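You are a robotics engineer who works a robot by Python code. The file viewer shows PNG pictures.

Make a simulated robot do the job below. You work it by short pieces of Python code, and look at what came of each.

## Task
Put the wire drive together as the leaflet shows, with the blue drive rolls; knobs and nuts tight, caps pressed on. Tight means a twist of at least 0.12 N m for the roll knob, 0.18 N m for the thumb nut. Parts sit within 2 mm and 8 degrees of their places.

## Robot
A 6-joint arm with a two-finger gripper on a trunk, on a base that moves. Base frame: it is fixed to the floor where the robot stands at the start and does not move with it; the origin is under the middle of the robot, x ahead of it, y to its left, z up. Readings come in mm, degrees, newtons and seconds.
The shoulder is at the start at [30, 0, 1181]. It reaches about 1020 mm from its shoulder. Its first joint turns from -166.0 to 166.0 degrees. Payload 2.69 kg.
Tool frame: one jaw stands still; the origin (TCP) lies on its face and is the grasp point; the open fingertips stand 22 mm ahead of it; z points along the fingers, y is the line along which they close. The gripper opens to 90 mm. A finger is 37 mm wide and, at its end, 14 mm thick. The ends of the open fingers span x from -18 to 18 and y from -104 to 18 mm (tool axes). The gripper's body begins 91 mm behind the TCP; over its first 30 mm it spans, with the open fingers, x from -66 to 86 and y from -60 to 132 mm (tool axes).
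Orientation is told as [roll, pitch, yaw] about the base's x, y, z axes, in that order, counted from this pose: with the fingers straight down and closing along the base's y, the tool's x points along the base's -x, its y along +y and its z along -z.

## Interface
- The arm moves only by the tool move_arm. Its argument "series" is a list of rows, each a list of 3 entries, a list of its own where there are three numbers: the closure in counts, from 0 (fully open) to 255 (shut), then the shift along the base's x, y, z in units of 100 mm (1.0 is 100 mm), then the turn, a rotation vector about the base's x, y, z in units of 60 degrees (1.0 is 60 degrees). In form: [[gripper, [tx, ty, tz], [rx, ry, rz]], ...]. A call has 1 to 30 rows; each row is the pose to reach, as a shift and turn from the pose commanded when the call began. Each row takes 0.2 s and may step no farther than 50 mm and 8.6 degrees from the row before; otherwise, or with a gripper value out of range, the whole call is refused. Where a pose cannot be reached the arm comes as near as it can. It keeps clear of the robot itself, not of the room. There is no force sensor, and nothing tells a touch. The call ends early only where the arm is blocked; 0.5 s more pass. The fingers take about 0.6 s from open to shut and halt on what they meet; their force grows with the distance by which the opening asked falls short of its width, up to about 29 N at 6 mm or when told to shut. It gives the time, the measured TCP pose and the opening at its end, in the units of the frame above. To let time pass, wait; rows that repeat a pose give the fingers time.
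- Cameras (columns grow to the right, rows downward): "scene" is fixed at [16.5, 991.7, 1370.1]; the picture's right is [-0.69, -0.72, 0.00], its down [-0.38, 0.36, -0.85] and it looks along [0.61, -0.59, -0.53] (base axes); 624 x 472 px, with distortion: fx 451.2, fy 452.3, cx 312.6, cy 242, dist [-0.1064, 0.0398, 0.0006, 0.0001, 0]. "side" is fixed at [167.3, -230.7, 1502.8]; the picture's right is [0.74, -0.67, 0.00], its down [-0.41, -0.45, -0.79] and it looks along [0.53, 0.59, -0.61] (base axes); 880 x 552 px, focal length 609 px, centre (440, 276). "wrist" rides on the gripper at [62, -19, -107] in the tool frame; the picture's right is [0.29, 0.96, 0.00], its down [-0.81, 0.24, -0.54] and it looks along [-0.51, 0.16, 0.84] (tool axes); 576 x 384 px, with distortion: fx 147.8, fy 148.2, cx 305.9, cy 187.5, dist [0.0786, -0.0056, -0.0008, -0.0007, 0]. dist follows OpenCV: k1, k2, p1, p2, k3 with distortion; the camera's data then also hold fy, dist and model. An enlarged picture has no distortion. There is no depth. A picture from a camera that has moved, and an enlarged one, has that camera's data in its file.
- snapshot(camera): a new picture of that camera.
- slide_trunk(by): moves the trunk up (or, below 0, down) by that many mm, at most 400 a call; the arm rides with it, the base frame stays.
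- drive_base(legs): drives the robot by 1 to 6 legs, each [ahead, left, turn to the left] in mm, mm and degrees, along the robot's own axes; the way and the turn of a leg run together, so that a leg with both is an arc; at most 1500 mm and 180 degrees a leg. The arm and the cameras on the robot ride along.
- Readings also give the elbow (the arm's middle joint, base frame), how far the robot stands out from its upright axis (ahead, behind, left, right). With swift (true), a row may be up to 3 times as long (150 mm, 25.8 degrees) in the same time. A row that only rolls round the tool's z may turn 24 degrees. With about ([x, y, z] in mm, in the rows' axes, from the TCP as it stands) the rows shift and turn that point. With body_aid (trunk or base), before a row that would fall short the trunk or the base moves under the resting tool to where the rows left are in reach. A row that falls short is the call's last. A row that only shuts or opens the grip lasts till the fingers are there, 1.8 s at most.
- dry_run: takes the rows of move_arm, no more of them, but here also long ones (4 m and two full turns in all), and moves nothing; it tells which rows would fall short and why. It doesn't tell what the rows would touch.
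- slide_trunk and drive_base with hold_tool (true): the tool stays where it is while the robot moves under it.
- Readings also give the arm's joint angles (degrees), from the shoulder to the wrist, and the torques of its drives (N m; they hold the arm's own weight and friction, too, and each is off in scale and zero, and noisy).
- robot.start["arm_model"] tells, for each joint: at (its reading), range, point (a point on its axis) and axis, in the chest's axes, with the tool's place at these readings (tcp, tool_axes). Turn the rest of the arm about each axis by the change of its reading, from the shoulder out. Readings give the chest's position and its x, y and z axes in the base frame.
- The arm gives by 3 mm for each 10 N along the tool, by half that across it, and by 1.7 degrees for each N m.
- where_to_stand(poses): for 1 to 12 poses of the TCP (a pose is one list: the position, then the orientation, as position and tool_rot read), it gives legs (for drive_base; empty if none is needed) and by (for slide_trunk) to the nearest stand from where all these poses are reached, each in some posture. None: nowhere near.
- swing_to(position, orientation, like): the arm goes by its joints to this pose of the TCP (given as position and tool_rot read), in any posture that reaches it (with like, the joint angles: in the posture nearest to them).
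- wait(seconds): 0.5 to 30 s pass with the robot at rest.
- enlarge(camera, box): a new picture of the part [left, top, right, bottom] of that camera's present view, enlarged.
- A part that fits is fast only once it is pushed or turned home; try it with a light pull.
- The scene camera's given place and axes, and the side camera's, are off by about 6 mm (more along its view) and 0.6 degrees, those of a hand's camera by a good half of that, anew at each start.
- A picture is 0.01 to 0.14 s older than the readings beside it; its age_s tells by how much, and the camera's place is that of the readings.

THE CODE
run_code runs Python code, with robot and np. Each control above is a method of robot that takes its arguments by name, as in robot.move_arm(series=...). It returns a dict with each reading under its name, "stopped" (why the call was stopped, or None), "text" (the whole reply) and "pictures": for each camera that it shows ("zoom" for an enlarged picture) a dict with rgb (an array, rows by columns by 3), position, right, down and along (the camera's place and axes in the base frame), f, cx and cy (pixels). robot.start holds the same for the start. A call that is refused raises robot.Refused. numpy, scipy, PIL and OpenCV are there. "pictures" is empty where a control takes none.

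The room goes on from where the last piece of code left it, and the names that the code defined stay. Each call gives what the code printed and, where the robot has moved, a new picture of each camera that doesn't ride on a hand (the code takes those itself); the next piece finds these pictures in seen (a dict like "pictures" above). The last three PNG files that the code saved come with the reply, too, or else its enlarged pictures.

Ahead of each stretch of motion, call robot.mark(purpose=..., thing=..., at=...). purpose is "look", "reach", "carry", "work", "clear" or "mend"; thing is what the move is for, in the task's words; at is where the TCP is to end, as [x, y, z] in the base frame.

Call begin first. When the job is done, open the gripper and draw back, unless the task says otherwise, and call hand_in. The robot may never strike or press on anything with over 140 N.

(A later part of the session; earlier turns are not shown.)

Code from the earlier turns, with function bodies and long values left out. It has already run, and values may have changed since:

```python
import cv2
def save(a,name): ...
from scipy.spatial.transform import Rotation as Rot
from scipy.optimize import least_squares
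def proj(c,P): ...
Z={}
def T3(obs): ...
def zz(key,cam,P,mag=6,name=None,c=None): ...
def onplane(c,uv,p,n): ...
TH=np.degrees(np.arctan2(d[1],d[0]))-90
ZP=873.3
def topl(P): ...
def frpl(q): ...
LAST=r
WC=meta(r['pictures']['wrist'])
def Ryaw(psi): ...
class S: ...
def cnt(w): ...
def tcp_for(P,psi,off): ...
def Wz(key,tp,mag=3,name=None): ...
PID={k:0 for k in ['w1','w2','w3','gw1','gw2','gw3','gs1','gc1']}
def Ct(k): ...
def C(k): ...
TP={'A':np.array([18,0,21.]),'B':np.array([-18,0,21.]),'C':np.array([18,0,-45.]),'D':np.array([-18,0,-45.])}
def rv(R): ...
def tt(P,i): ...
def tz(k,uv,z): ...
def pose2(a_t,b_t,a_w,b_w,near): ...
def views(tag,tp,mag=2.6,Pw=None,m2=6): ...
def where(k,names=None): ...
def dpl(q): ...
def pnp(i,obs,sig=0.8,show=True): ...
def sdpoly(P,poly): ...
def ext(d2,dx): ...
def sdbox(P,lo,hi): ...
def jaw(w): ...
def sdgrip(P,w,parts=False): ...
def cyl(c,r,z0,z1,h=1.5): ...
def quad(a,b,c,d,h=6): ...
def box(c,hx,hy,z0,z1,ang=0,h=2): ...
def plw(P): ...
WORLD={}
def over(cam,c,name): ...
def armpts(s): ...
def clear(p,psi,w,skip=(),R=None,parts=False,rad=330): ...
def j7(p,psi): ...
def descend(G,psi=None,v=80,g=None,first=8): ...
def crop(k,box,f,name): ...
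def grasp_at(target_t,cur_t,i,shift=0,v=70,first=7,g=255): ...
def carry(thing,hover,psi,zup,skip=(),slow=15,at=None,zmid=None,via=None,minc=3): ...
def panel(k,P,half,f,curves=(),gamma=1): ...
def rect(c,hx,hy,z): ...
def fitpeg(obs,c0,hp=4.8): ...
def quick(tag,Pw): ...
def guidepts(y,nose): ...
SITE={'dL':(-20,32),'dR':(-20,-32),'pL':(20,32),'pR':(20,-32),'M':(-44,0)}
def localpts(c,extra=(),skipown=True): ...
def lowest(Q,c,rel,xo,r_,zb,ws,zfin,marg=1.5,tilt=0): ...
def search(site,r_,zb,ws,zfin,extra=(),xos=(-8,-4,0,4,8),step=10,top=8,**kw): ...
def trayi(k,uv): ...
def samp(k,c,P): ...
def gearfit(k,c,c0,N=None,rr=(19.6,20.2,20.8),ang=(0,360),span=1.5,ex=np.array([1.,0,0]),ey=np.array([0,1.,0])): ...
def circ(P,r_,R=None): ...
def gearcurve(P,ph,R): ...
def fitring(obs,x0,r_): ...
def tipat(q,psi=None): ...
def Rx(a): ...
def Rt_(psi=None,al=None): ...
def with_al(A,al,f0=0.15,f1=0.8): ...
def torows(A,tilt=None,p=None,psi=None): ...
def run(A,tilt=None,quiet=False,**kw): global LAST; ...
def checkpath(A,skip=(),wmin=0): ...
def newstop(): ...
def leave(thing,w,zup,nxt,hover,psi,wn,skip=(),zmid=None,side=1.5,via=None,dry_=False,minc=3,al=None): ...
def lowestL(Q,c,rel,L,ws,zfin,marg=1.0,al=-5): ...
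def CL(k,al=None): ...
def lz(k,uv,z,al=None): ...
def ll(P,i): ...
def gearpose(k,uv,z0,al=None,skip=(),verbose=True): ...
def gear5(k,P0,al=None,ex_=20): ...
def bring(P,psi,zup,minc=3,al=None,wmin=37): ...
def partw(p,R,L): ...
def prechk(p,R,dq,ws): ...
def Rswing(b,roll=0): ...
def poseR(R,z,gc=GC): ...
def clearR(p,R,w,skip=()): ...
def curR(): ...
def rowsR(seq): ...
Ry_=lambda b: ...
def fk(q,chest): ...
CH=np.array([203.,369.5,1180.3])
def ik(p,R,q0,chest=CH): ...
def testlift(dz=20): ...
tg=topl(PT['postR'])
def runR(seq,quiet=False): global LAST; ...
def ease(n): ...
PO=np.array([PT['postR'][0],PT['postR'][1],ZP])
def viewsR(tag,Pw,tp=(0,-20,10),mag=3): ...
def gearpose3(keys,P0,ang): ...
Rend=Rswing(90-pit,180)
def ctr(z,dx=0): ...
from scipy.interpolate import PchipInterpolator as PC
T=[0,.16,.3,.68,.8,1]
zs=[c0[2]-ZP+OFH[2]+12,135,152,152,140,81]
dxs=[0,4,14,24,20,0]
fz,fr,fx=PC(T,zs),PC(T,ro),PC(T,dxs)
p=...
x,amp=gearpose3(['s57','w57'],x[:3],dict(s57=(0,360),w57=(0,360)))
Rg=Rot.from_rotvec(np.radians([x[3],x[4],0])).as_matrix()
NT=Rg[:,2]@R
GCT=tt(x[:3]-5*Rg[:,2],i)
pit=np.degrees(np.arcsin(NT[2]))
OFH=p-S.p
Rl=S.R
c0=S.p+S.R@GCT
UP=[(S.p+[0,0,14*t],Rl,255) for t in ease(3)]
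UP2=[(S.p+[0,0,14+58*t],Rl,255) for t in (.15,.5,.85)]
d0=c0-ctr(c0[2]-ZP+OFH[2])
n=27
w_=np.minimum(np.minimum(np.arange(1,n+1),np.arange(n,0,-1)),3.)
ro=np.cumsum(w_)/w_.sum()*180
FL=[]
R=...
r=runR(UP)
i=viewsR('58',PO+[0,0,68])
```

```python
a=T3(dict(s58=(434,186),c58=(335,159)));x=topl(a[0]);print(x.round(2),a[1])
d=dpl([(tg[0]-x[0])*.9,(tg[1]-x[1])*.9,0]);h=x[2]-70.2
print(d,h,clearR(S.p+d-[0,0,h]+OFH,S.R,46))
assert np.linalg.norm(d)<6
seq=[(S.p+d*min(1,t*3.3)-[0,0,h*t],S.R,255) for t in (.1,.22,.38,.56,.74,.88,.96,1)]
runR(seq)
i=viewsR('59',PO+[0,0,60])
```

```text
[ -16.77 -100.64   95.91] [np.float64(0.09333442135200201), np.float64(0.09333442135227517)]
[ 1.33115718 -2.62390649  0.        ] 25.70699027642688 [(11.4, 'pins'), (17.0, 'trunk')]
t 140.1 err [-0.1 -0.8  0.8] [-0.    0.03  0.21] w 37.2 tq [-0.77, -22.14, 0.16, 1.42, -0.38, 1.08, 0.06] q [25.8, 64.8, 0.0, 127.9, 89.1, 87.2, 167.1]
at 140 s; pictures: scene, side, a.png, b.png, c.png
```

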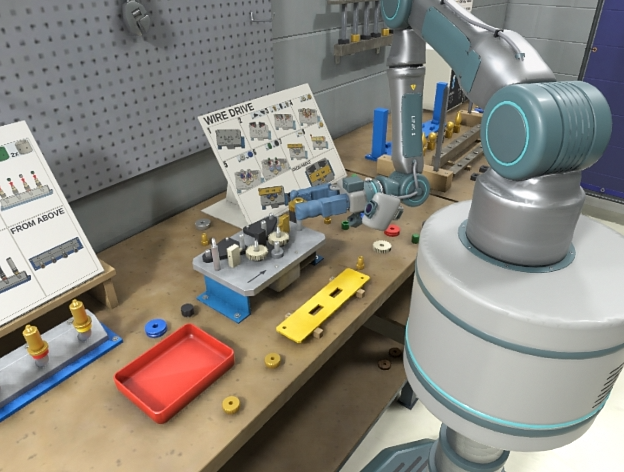

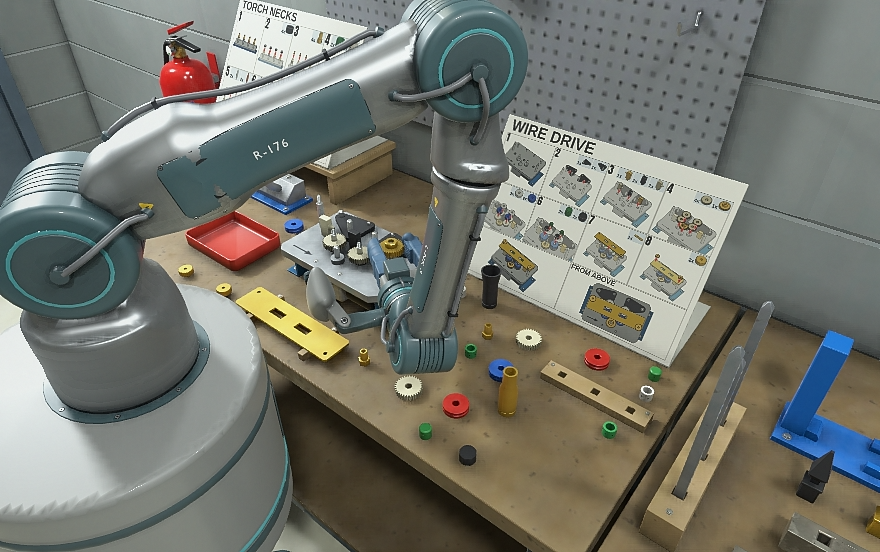

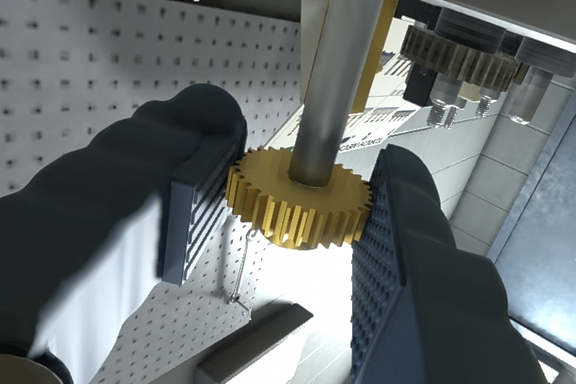

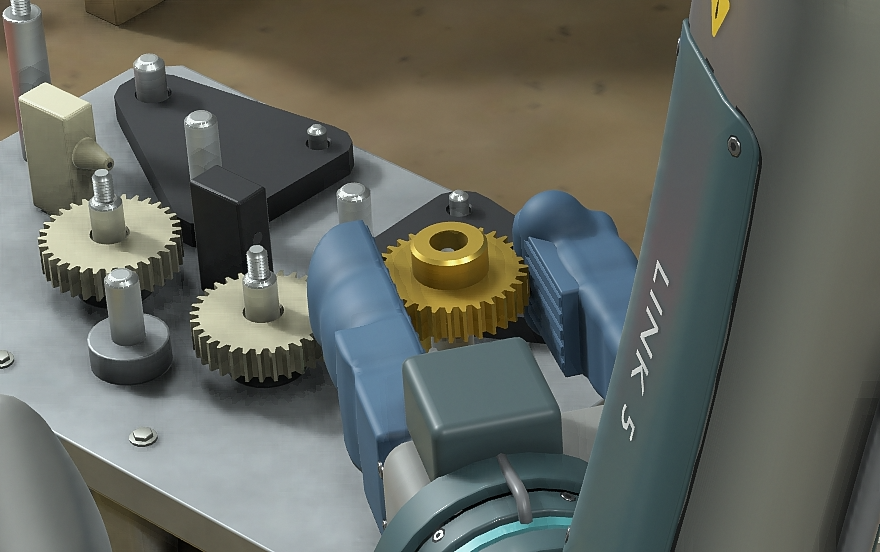

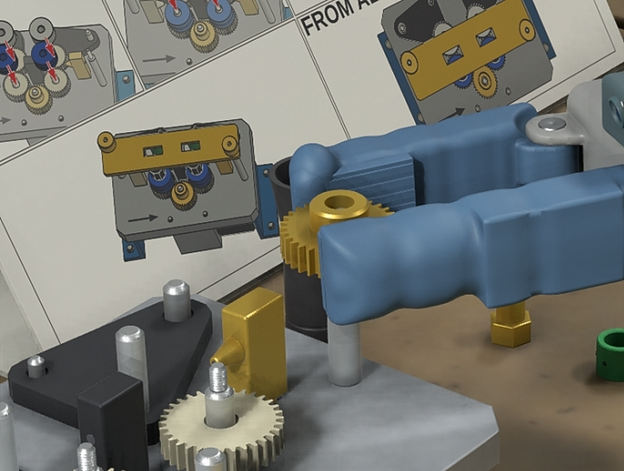

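```python
WORLD['brass']=np.vstack([cyl(PO,21.3,ZP+52,ZP+62),cyl(PO,10,ZP+62,ZP+70)])
qa=np.array(LAST['joint angles']);PSB=TH-2
Hb=tcp_for(PO+[0,0,70+8],PSB,[-7,-23,22])-[-1,-2,0]
qb=ik(Hb,Ryaw(PSB),np.array([-8,30,0,110,0,45,0.]));print(qb.round(0))
Rs=S.R;ps=S.p+Rs@[0,4,0];gs=np.array([0,-23,10.])
Ra=fk(qa,CH)[1];Rb=fk(qb,CH)[1]
BK=[(S.p+Rs@[0,4,0]+[0,0,z],Rs,cnt(52)) for z in (1,12,38,70)]
n=26;w_=np.minimum(np.minimum(np.arange(1,n+1)+1,np.arange(n,0,-1)),3.);ts=np.cumsum(w_)/w_.sum()
ca=BK[-1][0]+Rs@gs;cb=Hb+Ryaw(PSB)@gs
for t in ts:
    R=fk(qa+(qb-qa)*t,CH)[1];R=Rot.from_rotvec(np.radians(rv(Rs@Ra.T)*(1-t)+rv(Ryaw(PSB)@Rb.T)*t)).as_matrix()@R
    c=ca+(cb-ca)*t;c[2]=np.interp(t,[0,.1,.5,.8,.93,1],[ca[2],ca[2]+22,ca[2]+22,ca[2],cb[2]+14,cb[2]]);c+=dpl([np.interp(t,[0,.08,.3,.7,1],[0,16,20,0,0]),0,0])
    BK.append((c-R@gs,R,cnt(52)))
print([min(c[0] for c in clearR(p_+OFH,R_,52)) for p_,R_,g in BK])
print(max(np.linalg.norm(rv(BK[j+1][1]@BK[j][1].T)) for j in range(29)),max(np.linalg.norm(BK[j+1][0]-BK[j][0]) for j in range(29)))
print(robot.dry_run(series=rowsR(BK))['text'])
```

```text
[-12.  27.   0. 126.  -0.  28.   5.]
[0.2, 0.2, 13.2, 13.4, 25.2, 44.3, 46.6, 42.2, 39.1, 36.9, 36.4, 38.4, 41.2, 43.1, 43.9, 43.3, 42.1, 39.9, 38.6, 38.0, 37.8, 38.0, 38.2, 37.8, 34.0, 29.9, 25.6, 20.3, 16.9, 15.4]
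12.123006101435752 32.0
every row is in reach
at 140 s; pictures: scene, side
```

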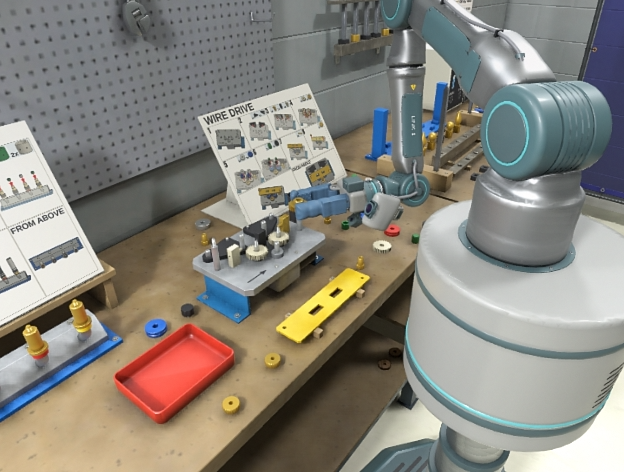

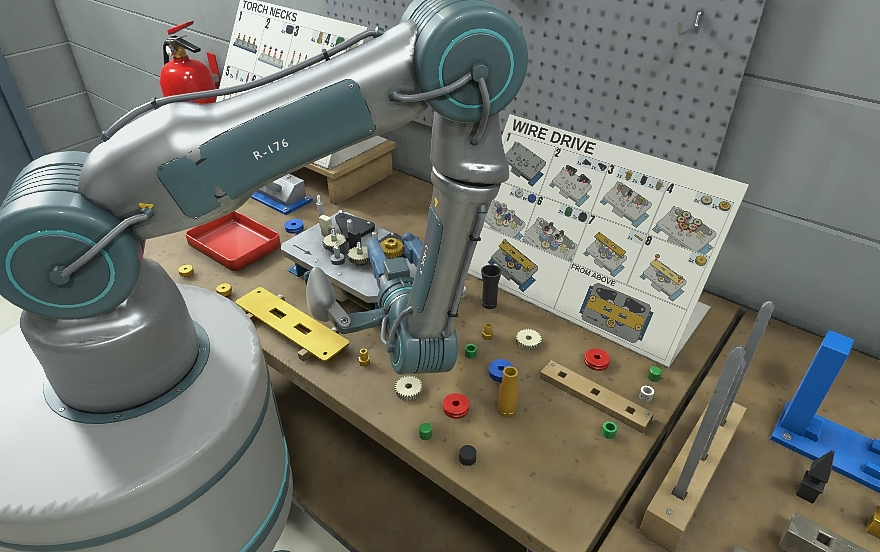

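```python
BK=BK[:4]
n=39;w_=np.minimum(np.minimum(np.arange(1,n+1)+1,np.arange(n,0,-1)),3.);ts=np.cumsum(w_)/w_.sum()
for t in ts:
    R=fk(qa+(qb-qa)*t,CH)[1];R=Rot.from_rotvec(np.radians(rv(Rs@Ra.T)*(1-t)+rv(Ryaw(PSB)@Rb.T)*t)).as_matrix()@R
    c=ca+(cb-ca)*t;c[2]=np.interp(t,[0,.1,.5,.8,.93,1],[ca[2],ca[2]+22,ca[2]+22,ca[2],cb[2]+14,cb[2]]);c+=dpl([np.interp(t,[0,.08,.3,.7,1],[0,16,20,0,0]),0,0])
    BK.append((c-R@gs,R,cnt(52)))
m=max(np.linalg.norm(rv(BK[j+1][1]@BK[j][1].T)) for j in range(len(BK)-1));print(m);assert m<8.5
runR([(S.p,S.R,cnt(52))],quiet=True)
runR(BK)
S.R=None;S.psi=PSB;S.al=0.
i=views('60',[0,-20,30],3,Pw=PO+[0,0,65])
```

```text
7.946317662786721
t 150.8 err [-1.1 -1.9  0.1] [ 0.01 -0.1  -0.19] w 51.2 tq [-0.15, -19.83, 0.1, -6.5, 0.1, -0.12, -0.01] q [-12.1, 26.3, 0.0, 126.1, 0.2, 27.4, 4.8]
at 151 s; pictures: scene, side, a.png, b.png, c.png
```

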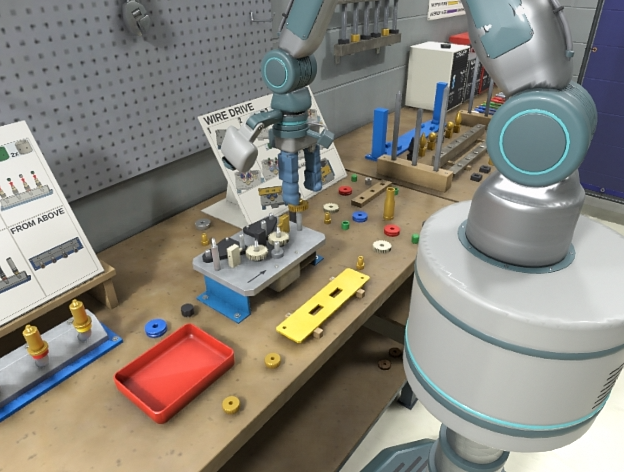

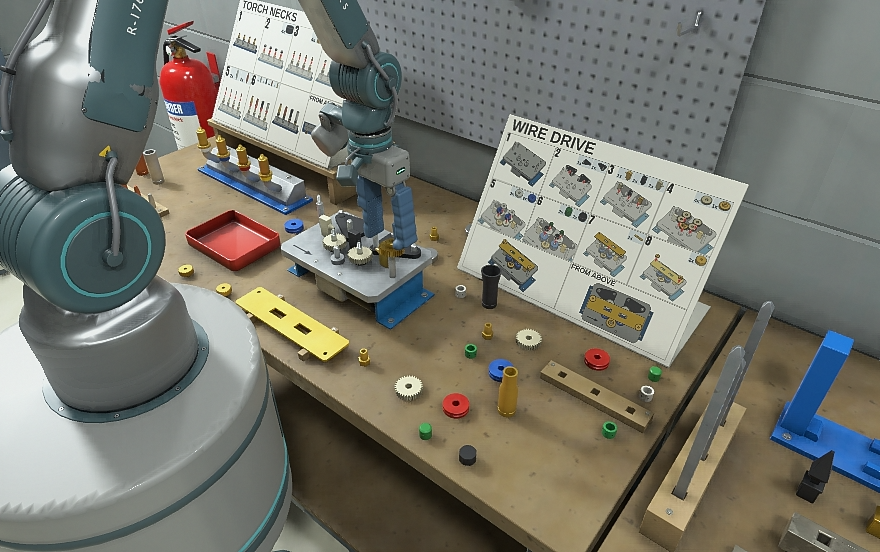

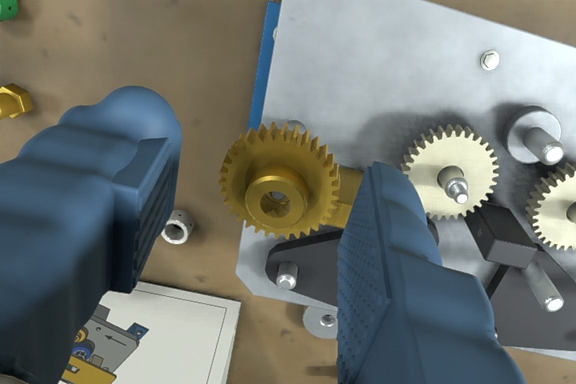

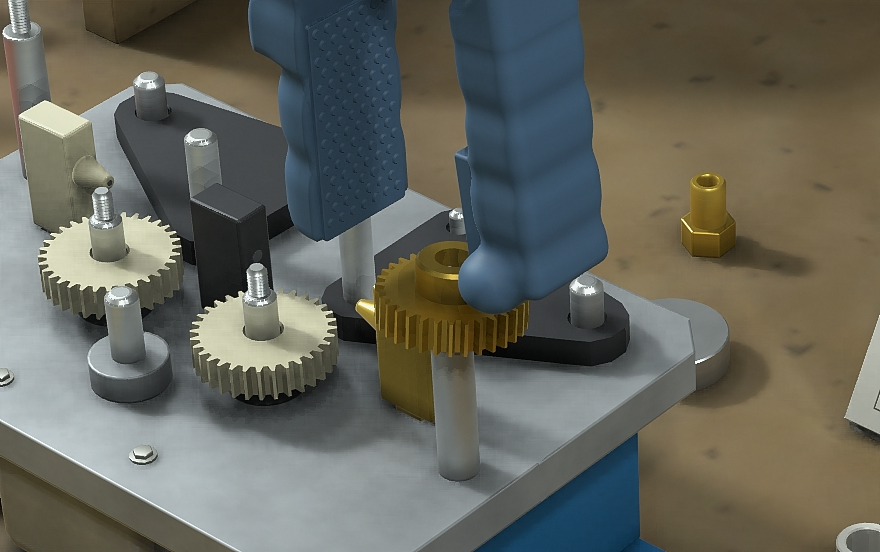

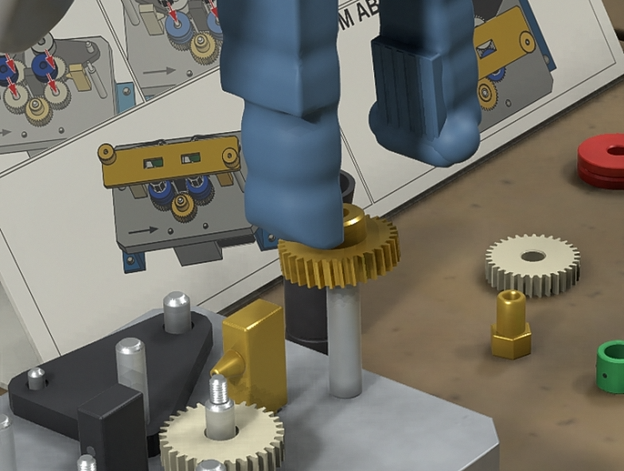

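```python
p,R=pnp(i,[('w60','shM',(554,154)),('w60','shR',(461.5,198.5)),('w60','scr2',(489.5,60)),('w60','bigR',(286,283)),('w60','pinL',(554,306)),('w60','wring',(175.5,233)),('s60','A',(327,239)),('s60','B',(407,191)),('s60','C',(313,30))])
a=T3(dict(w60=(276,205),s60=(452,259)));print(topl(a[0]).round(1),a[1])
x,amp=gearpose3(['s60','w60','c60'],a[0]-[1,0,8],dict(s60=(100,290),w60=(0,360),c60=(130,330)));print(topl(x[:3]).round(1),x[3:].round(1),amp)
Rg=Rot.from_rotvec(np.radians([x[3],x[4],0])).as_matrix();print('normal in tool',(Rg[:,2]@R).round(3),'centre',tt(x[:3],i).round(1),'hub',topl(x[:3]+8*Rg[:,2]).round(1))
cur=[(circ(x[:3],21.25,Rg),(255,0,0)),(circ(x[:3]+8*Rg[:,2],5.4,Rg),(255,0,0))]
save(np.hstack([panel(k,x[:3],85,2,cur,.7) for k in ('w60','s60','c60')]),'a.png')
```

```text
pose-cmd [-0.57 -1.98 -0.3 ] [ 0.1   0.15 -0.17] res [-1.   0.3  1.4 -1.   1.7  0.2  0.3  0.3  0.9 -1.6 -0.  -2.5  0.1  0.7
 -1.   3.4 -2.  -3.4]
[ -13.3 -104.    70.4] [np.float64(0.5686534474703812), np.float64(0.5686534474706926)]
[ -14.1 -104.3   61.7] [-2.2  6.2] 10.90251113908632
normal in tool [-0.11   0.026 -0.994] centre [ -8.4 -23.5  38. ] hub [ -13.2 -104.2   69.6]
at 151 s; pictures: a.png
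```

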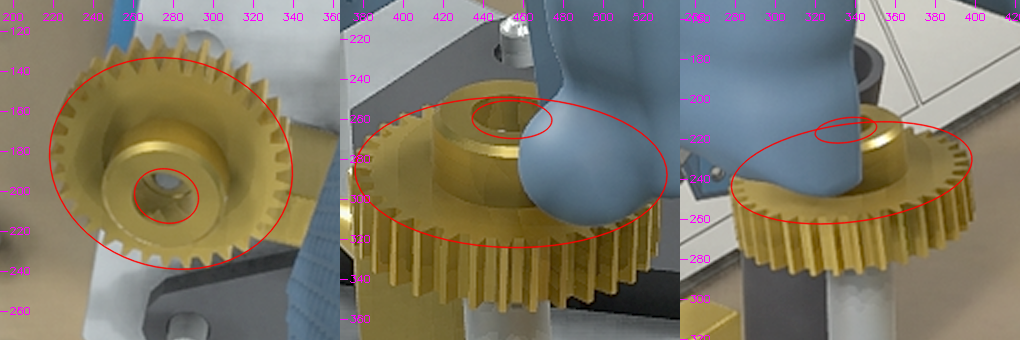

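```python
OFH=p-S.p;Gc=x[:3]+[0,0,.7];R0s=Rt_()
def leanpose(b,gc): R=R0s@Ry_(b); return (Gc-OFH-R@np.array(gc,float),R)
gc0=(Gc-OFH-S.p)@R0s;seq=[]
for t in ease(6):
    gc=gc0+(np.array([-7,-22.5,10.2])-gc0)*np.array([min(1,2*t),min(1,2*t),t]);seq.append(leanpose(6.3*min(1,1.5*t),gc)+(cnt(51),))
seq+=[leanpose(6.3,[-7,-20.9,10.2])+(cnt(46),),leanpose(6.3,[-7,-19.9,10.2])+(cnt(41),),leanpose(6.3,[-7,-19.9,10.2])+(cnt(36),),leanpose(6.3,[-7,-19.9,10.2])+(255,)]
print([clearR(a_+OFH,b_,50,['brass'])[0] for a_,b_,g in seq[::3]])
runR(seq)
i=viewsR('61',PO+[0,0,60],mag=4)
```

```text
[(21.7, 'pins'), (16.4, 'gR'), (9.4, 'gR'), (9.4, 'gR')]
t 153.9 err [-1.3 -2.5  0.7] [-0.12  0.19 -0.08] w 37.0 tq [-1.94, -21.2, 0.2, -6.86, 0.5, -0.14, -0.04] q [-11.4, 32.1, 0.0, 121.3, 0.9, 33.1, 3.2]
at 154 s; pictures: scene, side, a.png, b.png, c.png
```

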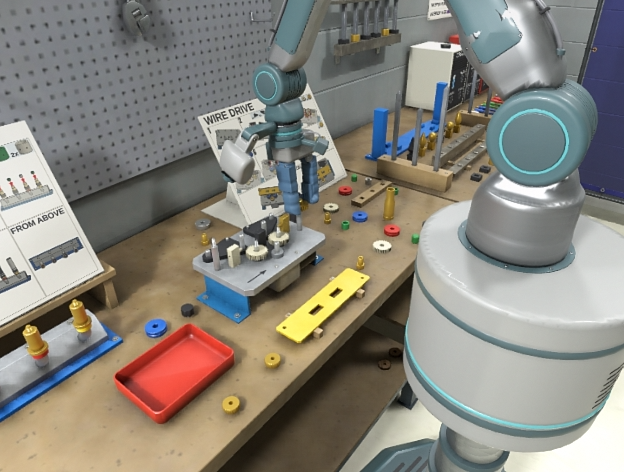

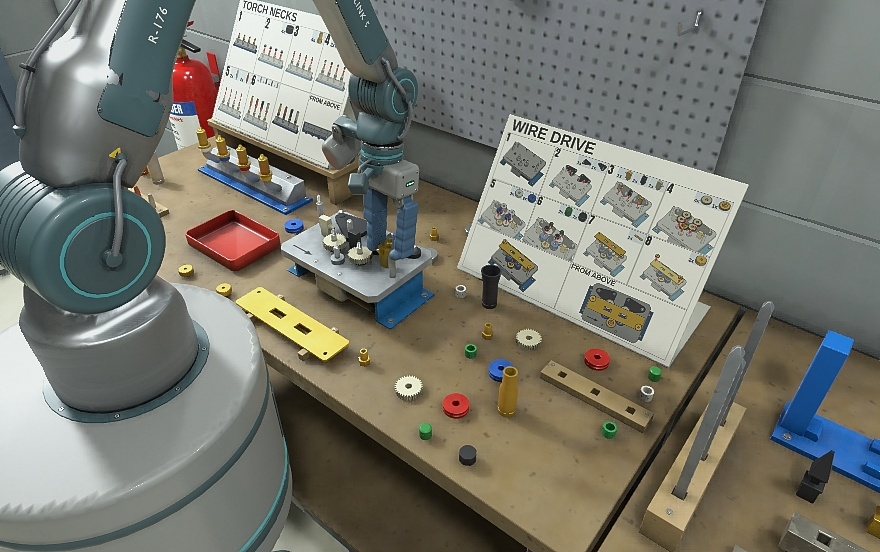

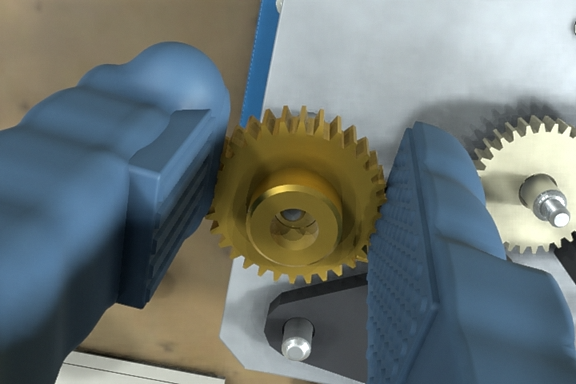

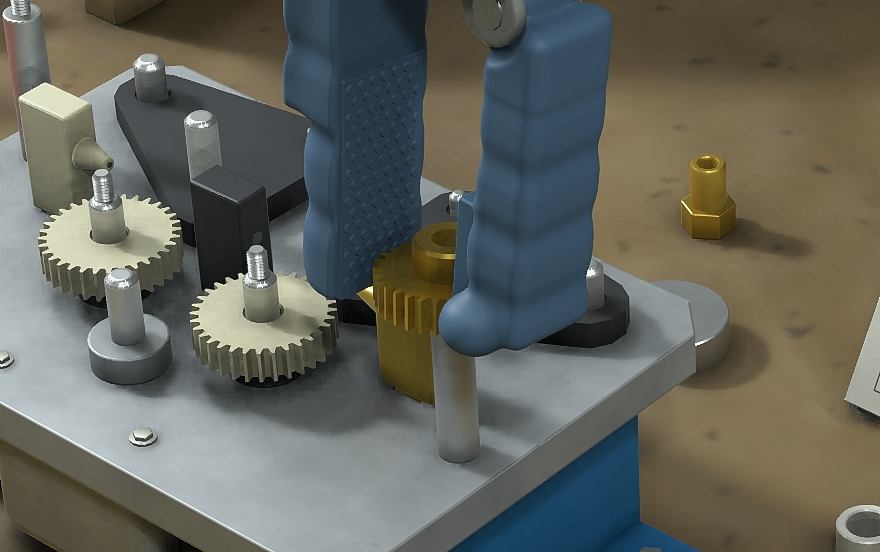

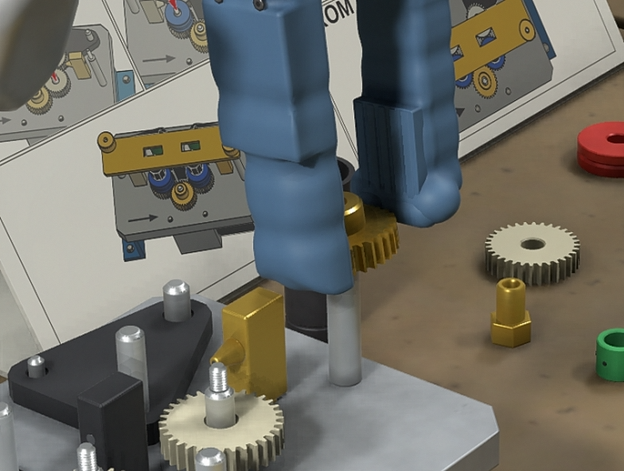

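```python
x5,ph=gear5('w61',[-7,-19.5,10.5],0)
WORLD.pop('brass')
robot.mark(purpose='carry',thing='brass gear',at=tcp_for(frpl([-44,0,31]),TH-5,[-7,-19.5,10.5]).round(0).tolist())
r=runR([(S.p+[0,0,24*t],S.R,255) for t in ease(4)])
i=viewsR('62',PO+[0,0,80],mag=4)
x5,ph=gear5('w62',x5[:3],0);print(tz('w62',(0,0),0) if 0 else '')
```

```text
code85:10: RuntimeWarning: invalid value encountered in scalar divide
  w=np.clip(d[max(0,m-6):m+7]-d[m]*.5,0,None); UV.append(P+u*(rs[4:-4][max(0,m-6):m+7]@w/w.sum())-c['position'])
Traceback (most recent call last):
  File "code115", line 2, in <module>
    x5,ph=gear5('w61',[-7,-19.5,10.5],0)
          ~~~~~^^^^^^^^^^^^^^^^^^^^^^^^^
  File "code85", line 15, in gear5
    s=least_squares(f,np.r_[P,0,0],loss='soft_l1',f_scale=.06); print(k,s.x.round(2),'rms',s.fun[:-2].std().round(3),'phase',round(ph,2)); return s.x,ph
ValueError: Residuals are not finite in the initial point.
at 154 s; pictures: none, as the robot has not moved
```

```python
WORLD.pop('brass')
robot.mark(purpose='carry',thing='brass gear',at=tcp_for(frpl([-44,0,31]),TH-5,[-7,-19.5,10.5]).round(0).tolist())
r=runR([(S.p+[0,0,24*t],S.R,255) for t in ease(4)])
i=viewsR('62',PO+[0,0,80],mag=4)
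```

```text
t 155.0 err [-1.1 -2.4 -0.6] [0.17 0.22 0.09] w 37.0 tq [0.01, -20.55, 0.22, -7.26, 0.03, 0.2, 0.0] q [-11.3, 29.2, 0.0, 121.1, 1.1, 36.0, 2.8]
at 155 s; pictures: scene, side, a.png, b.png, c.png
```

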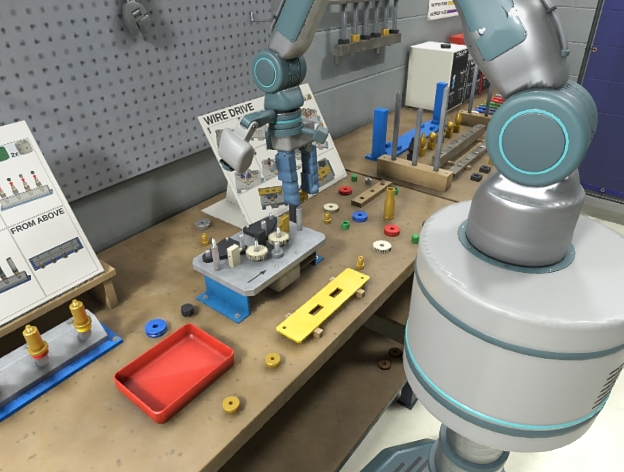

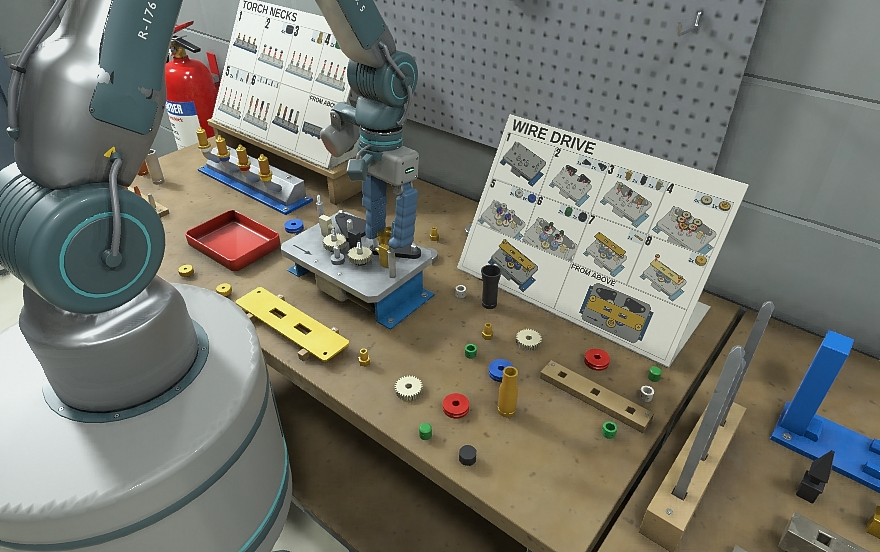

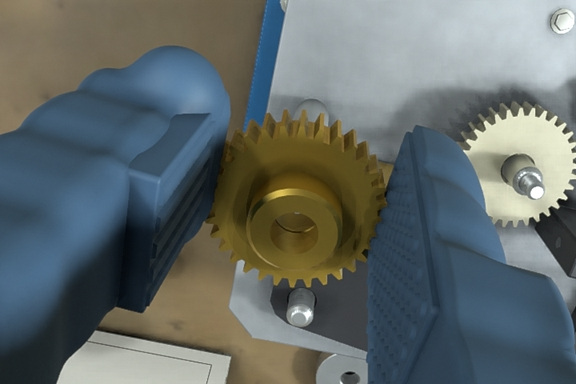

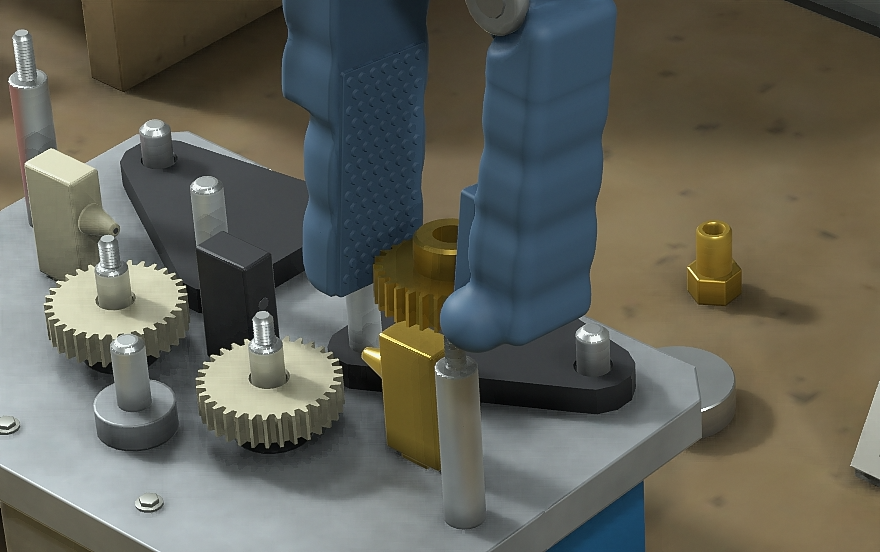

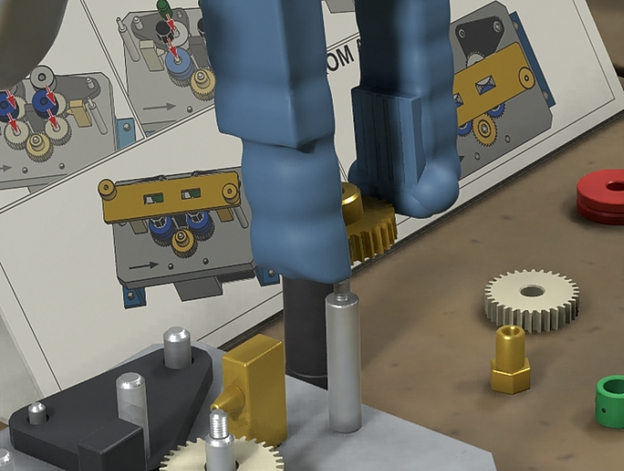

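```python
p,R=pnp(i,[('w62','shR',(538,193)),('w62','scr2',(563,20)),('w62','bigR',(299.5,316)),('w62','steel2',(350,379)),('s62','A',(343,295)),('s62','C',(345,74))])
a=T3(dict(w62=(294.5,235),s62=(447,233)));print(tt(a[0],i).round(1),a[1])
x,amp=gearpose3(['s62','w62','c62'],a[0]-8*(-R[:,2]),dict(s62=(130,250),w62=(0,360),c62=(190,320)));Rg=Rot.from_rotvec(np.radians([x[3],x[4],0])).as_matrix();print('normal in tool',(Rg[:,2]@R).round(3),'centre',tt(x[:3],i).round(1),amp)
hub=tt(a[0],i);g=gearfit('w62',Ct('w62'),hub+[0,0,8],32);print(g)
cur=[(gearcurve(p+R@g[0],g[1],R),(255,0,0)),(circ(p+R@(g[0]-[0,0,8]),5.4,R),(255,0,0)),(circ(p+R@(g[0]-[0,0,8]),9.3,R),(255,0,0))]
save(np.hstack([panel('w62',p+R@g[0],100,2.5,cur,.6),panel('s62',p+R@g[0],83,3,cur,.6)[:500] if 0 else cv2.resize(panel('s62',p+R@g[0],83,3,cur,.6),(500,500))]),'a.png')
```

```text
pose-cmd [-0.59 -1.08 -1.1 ] [-0.64  6.51  0.13] res [-0.3 -1.4  1.6  0.4 -0.4  2.   0.1 -1.1 -2.   0.4  1.  -0.8]
[ -6.6 -18.4   2.1] [np.float64(0.8277353767097196), np.float64(0.8277353767093797)]
normal in tool [ 0.005  0.059 -0.998] centre [ -6.5 -17.5  12. ] 9.745779478826787
(array([ -5.2198546 , -20.04762517,  10.09942837]), np.float64(2.1874898005783407), np.float64(3.8227920764146117))
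at 155 s; pictures: a.png
```

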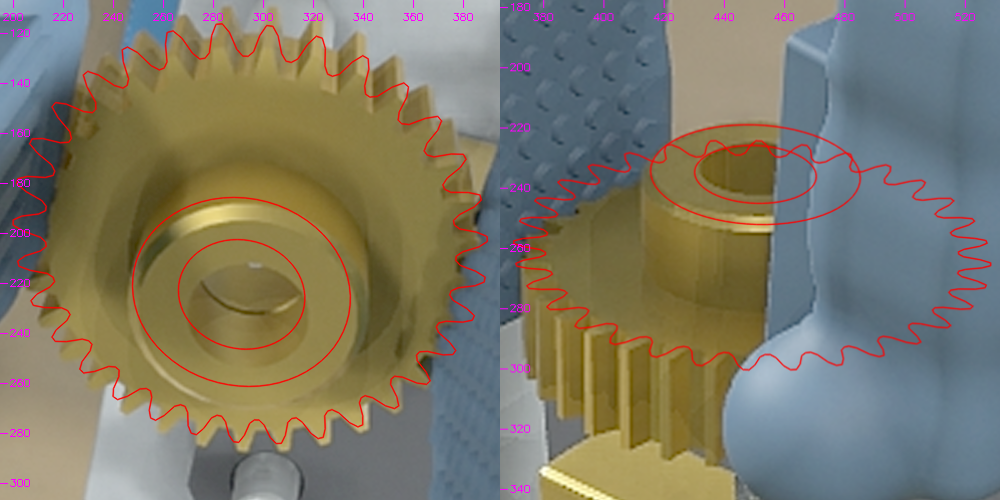

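```python
zz('w63','wrist',p+R@[-6.5,-19,8],6,c=WC);PID['w63']=i
im=Z['w63']['rgb'].astype(float);im=np.clip((im-20)/150,0,1)**.8*255
save(im.astype(np.uint8),'a.png')
```

```text
at 155 s; pictures: a.png
```

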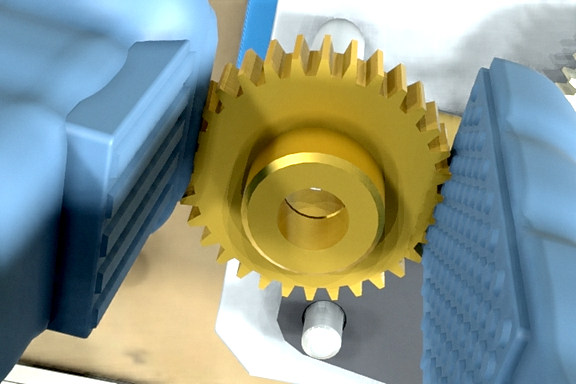

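```python
def ringres(c,P,r_,Rg,l):
    cv_=proj(c,circ(P,r_,Rg));a,b=cv_[:-1],cv_[1:];e=b-a;out=[]
    for uv in l:
        t=np.clip(((uv-a)*e).sum(1)/(e*e).sum(1),0,1);D=a+t[:,None]*e-uv;j=np.linalg.norm(D,axis=1).argmin();out.append((D[j,0]*e[j,1]-D[j,1]*e[j,0])/np.linalg.norm(e[j]))
    return out
c=Ct('w63');far=[(241,278),(262,289),(285,297),(310,300),(334,300),(358,296),(381,288),(402,277),(220,263),(203,245),(189,225)]
def f(x):
    Rg=Rot.from_rotvec(np.radians([x[3],x[4],0])).as_matrix();n=Rg[:,2]
    return np.r_[ringres(c,x[:3],21.2,Rg,far+[(297,57),(324,56),(349,58),(271,65)]),ringres(c,x[:3]+10*n,21.2,Rg,[(300,35),(328,35),(354,39),(380,50),(402,64),(275,40),(251,50),(229,64)]),
      proj(c,x[:3]-8*n)[0]-(313,218.5),(proj(C('s62'),p+R@(x[:3]-8*n))[0]-(447,233))/2]
s=least_squares(f,[-6.5,-19,11,0,0],loss='soft_l1');print(s.x.round(2),s.fun.round(1))
Rg=Rot.from_rotvec(np.radians([s.x[3],s.x[4],0])).as_matrix()
an=[]
for uv in far:
    Q=onplane(c,uv,s.x[:3],Rg[:,2])-s.x[:3];an.append(np.degrees(np.arctan2(Q[1],Q[0])))
phB=np.degrees(np.angle(np.exp(32j*np.radians(an)).mean()))/32;print(phB)
```

```text
[ -7.78 -19.19  12.24   2.44  -1.03] [ 0.6  0.1 -0.5  0.3  0.2  0.3  0.5  0.1  0.3  0.3 -0.8 -0.9 -1.9 -4.
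  2.4  0.3  0.3 -0.4  0.3  0.5  0.4  0.7  0.2  1.3 -3.6  3.1  2.5]
1.1417538743859206
at 155 s; pictures: none, as the robot has not moved
```

```python
GL=np.array([-7.2,-18.8,12.2]);PSM=TH-5.7
P=tcp_for(frpl([-44,0,53.5]),PSM,GL)-[-.7,-1.6,-.8]
Ra=S.R;Rb=Rt_(PSM,-2);pa=S.p.copy();seq=[]
for t in ease(9):
    R=Rot.from_rotvec(np.radians(rv(Rb@Ra.T)*min(1,t*1.3))).as_matrix()@Ra;q_=pa+(P-pa)*min(1,t*1.12);q_[2]=np.interp(t,[0,.15,.5,1],[pa[2],pa[2]+4,pa[2]-4,P[2]]);seq.append((q_,R,255))
print([clearR(a_,b_,38)[0] for a_,b_,g in seq],[topl(a_+b_@[-7.2,-19.2,21.5]).round(0).tolist() for a_,b_,g in seq])
runR(seq);S.R=None;S.psi=PSM;S.al=-2.
i=views('64',[-5,-20,30],2.8,Pw=frpl([-44,0,40]))
```

```text
[(20.0, 'pins'), (16.2, 'pins'), (12.3, 'pins'), (16.5, 'pins'), (24.4, 'pins'), (24.9, 'pins'), (13.1, 'pins'), (9.0, 'pins'), (7.7, 'pins')] [[-15.0, -98.0, 76.0], [-18.0, -87.0, 79.0], [-23.0, -72.0, 77.0], [-28.0, -53.0, 73.0], [-33.0, -34.0, 67.0], [-38.0, -16.0, 58.0], [-42.0, -0.0, 51.0], [-43.0, 2.0, 46.0], [-43.0, 2.0, 44.0]]
t 157.1 err [-0.5 -1.1  0.3] [0.29 0.12 0.01] w 37.0 tq [0.26, -19.79, 0.11, -6.28, 0.13, -0.14, -0.05] q [-25.2, 29.6, 0.0, 128.8, 5.7, 20.8, 16.1]
at 157 s; pictures: scene, side, a.png, b.png, c.png
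```

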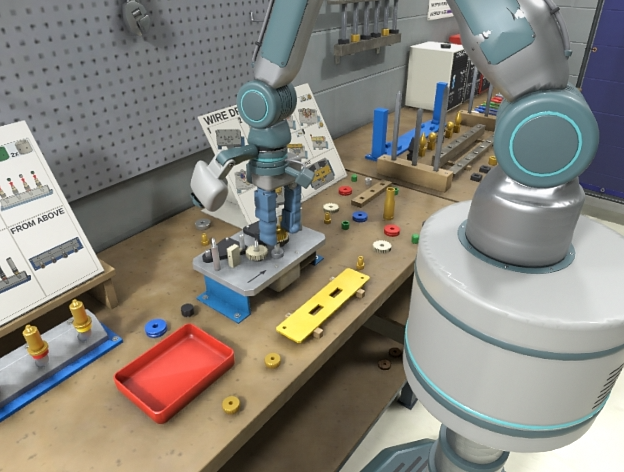

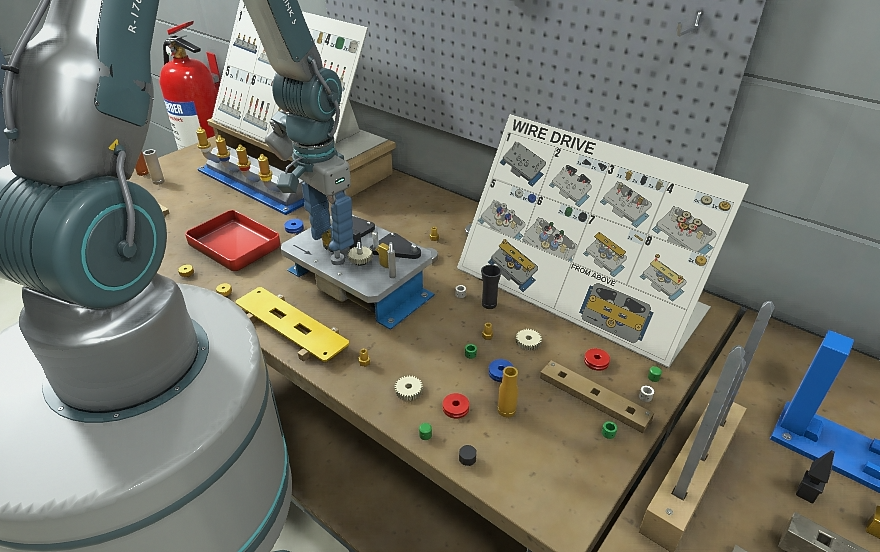

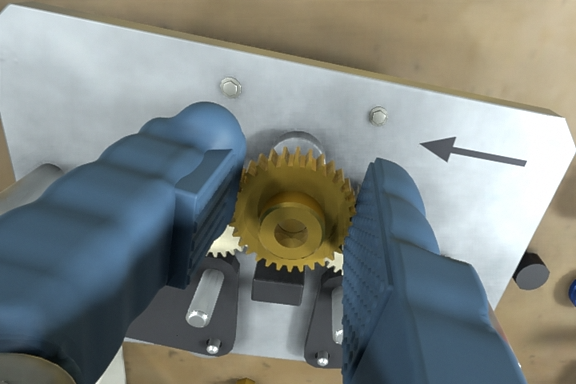

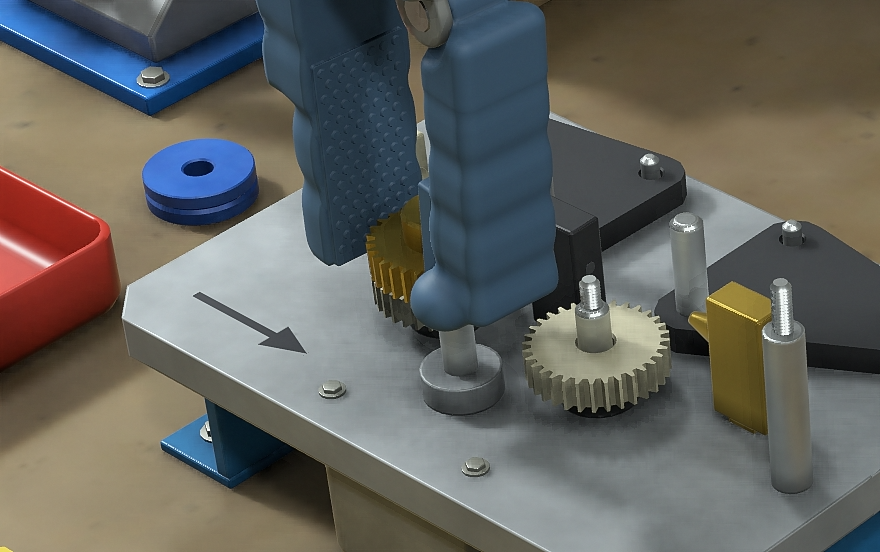

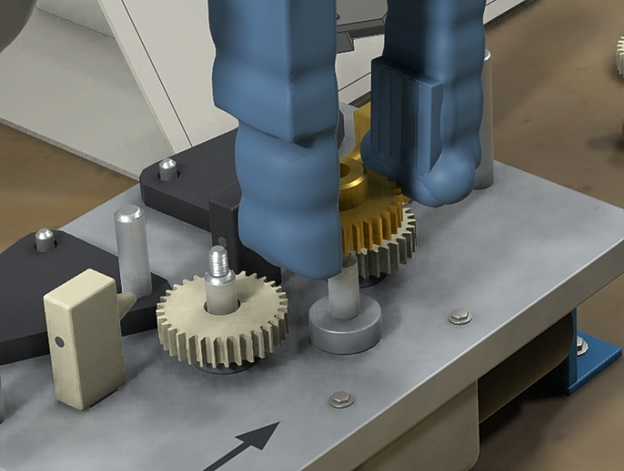

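```python
import inspect
print(i, PID.get('w64'), GL)
p,R=pnp(i,[('w64','scr2',(230,87)),('w64','scr1',(378,115)),('w64','arrow',(418,144)),('w64','pinR',(198,320)),('w64','smR',(212,349)),('w64','smL',(321,360)),('s64','A',(335,264)),('c64','C',(314,69))][:7])
Pg=partw(p,R,GL); print(topl(Pg), SITE['M'])
import os
print(os.listdir('.')[:50])
Wz('w64b',[-7,-19,18],2.6,'a.png'); zz('s64b','side',Pg,6,'b.png'); zz('c64b','scene',Pg,6,'c.png')
for k in 'wsc': PID[k+'64b']=i
```

```text
51 51 [ -7.2 -18.8  12.2]
pose-cmd [-1.4   0.03  0.84] [2.22 0.12 0.06] res [-0.2  0.4 -0.2  1.3  0.3 -1.1 -1.  -0.1 -0.1  0.4  0.9  1.9  1.3 -1.5]
[-44.4034813    1.77874394  55.06323021] (-44, 0)
['now.json', '.link', '.new', 'a.png', '.mark', 'c.png', '.shown', 'printed.txt', 'pics', 'b.png']
at 157 s; pictures: a.png, b.png, c.png
```

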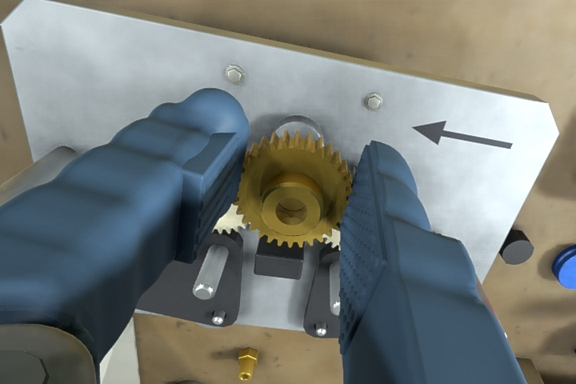

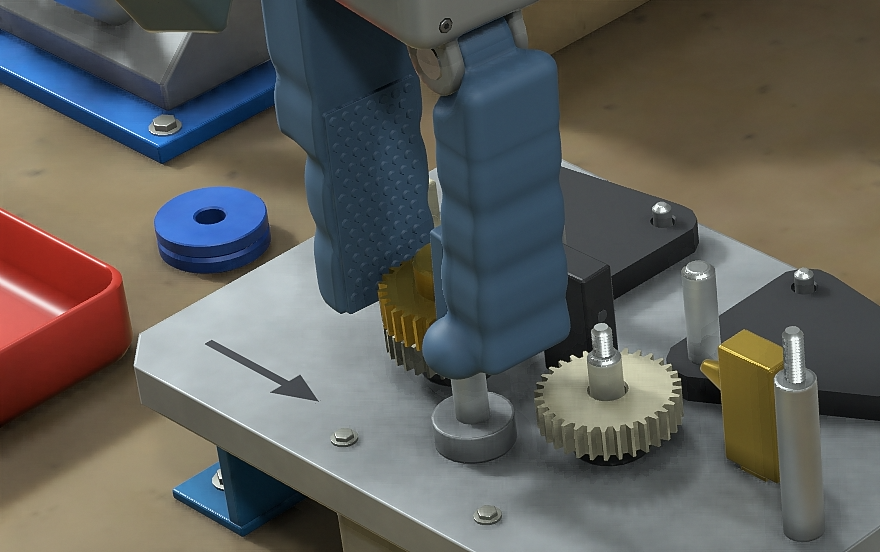

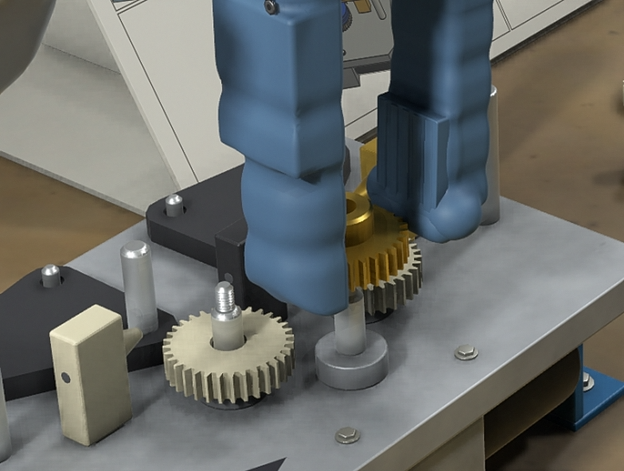

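```python
print(TP)
from PIL import Image
def show3(keys,P,half,f,curves,gam=0.7,name='a.png'):
    ims=[panel(k,P,h,ff,curves,gam) for k,h,ff in zip(keys,half,f)]
    H=max(m.shape[0] for m in ims)
    ims=[np.pad(m,((0,H-m.shape[0]),(0,0),(0,0))) for m in ims]
    Image.fromarray(np.hstack(ims)).save(name)
RL=R@Rx(S.al).T
def cross(P,s=.6): return np.array([P+[s,0,0],P-[s,0,0],P,P+[0,s,0],P-[0,s,0]])
cur=[(circ(Pg,21.25),(255,0,0)),(circ(Pg+[0,0,12],5.2),(0,255,0)),(circ(Pg+[0,0,12],10),(0,255,0)),(circ(frpl([-44,0,8.7]),13),(0,255,255)),(circ(frpl([-44,0,30.7]),5),(0,255,255))]+[(cross(p+R@TP[n]),(255,0,255)) for n in 'ABCD']
show3(['w64b'],Pg,[90],[5],cur,name='a.png')
show3(['s64b'],Pg,[170],[3],cur,name='b.png')
show3(['c64b'],Pg,[130],[4],cur,name='c.png')
```

```text
{'A': array([14.94255091,  0.53221845, 21.61468991]), 'B': array([-14.87594722,   0.36829205,  21.58302465]), 'C': array([ 14.56959061,   0.58201364, -44.47065919]), 'D': array([-14.55027896,   0.48140072, -44.44023396]), 'S1': array([ -9.57938333,  20.25365709, -84.79179862]), 'S2': array([  8.79258064,  20.65557874, -84.73848752])}
at 157 s; pictures: a.png, b.png, c.png
```

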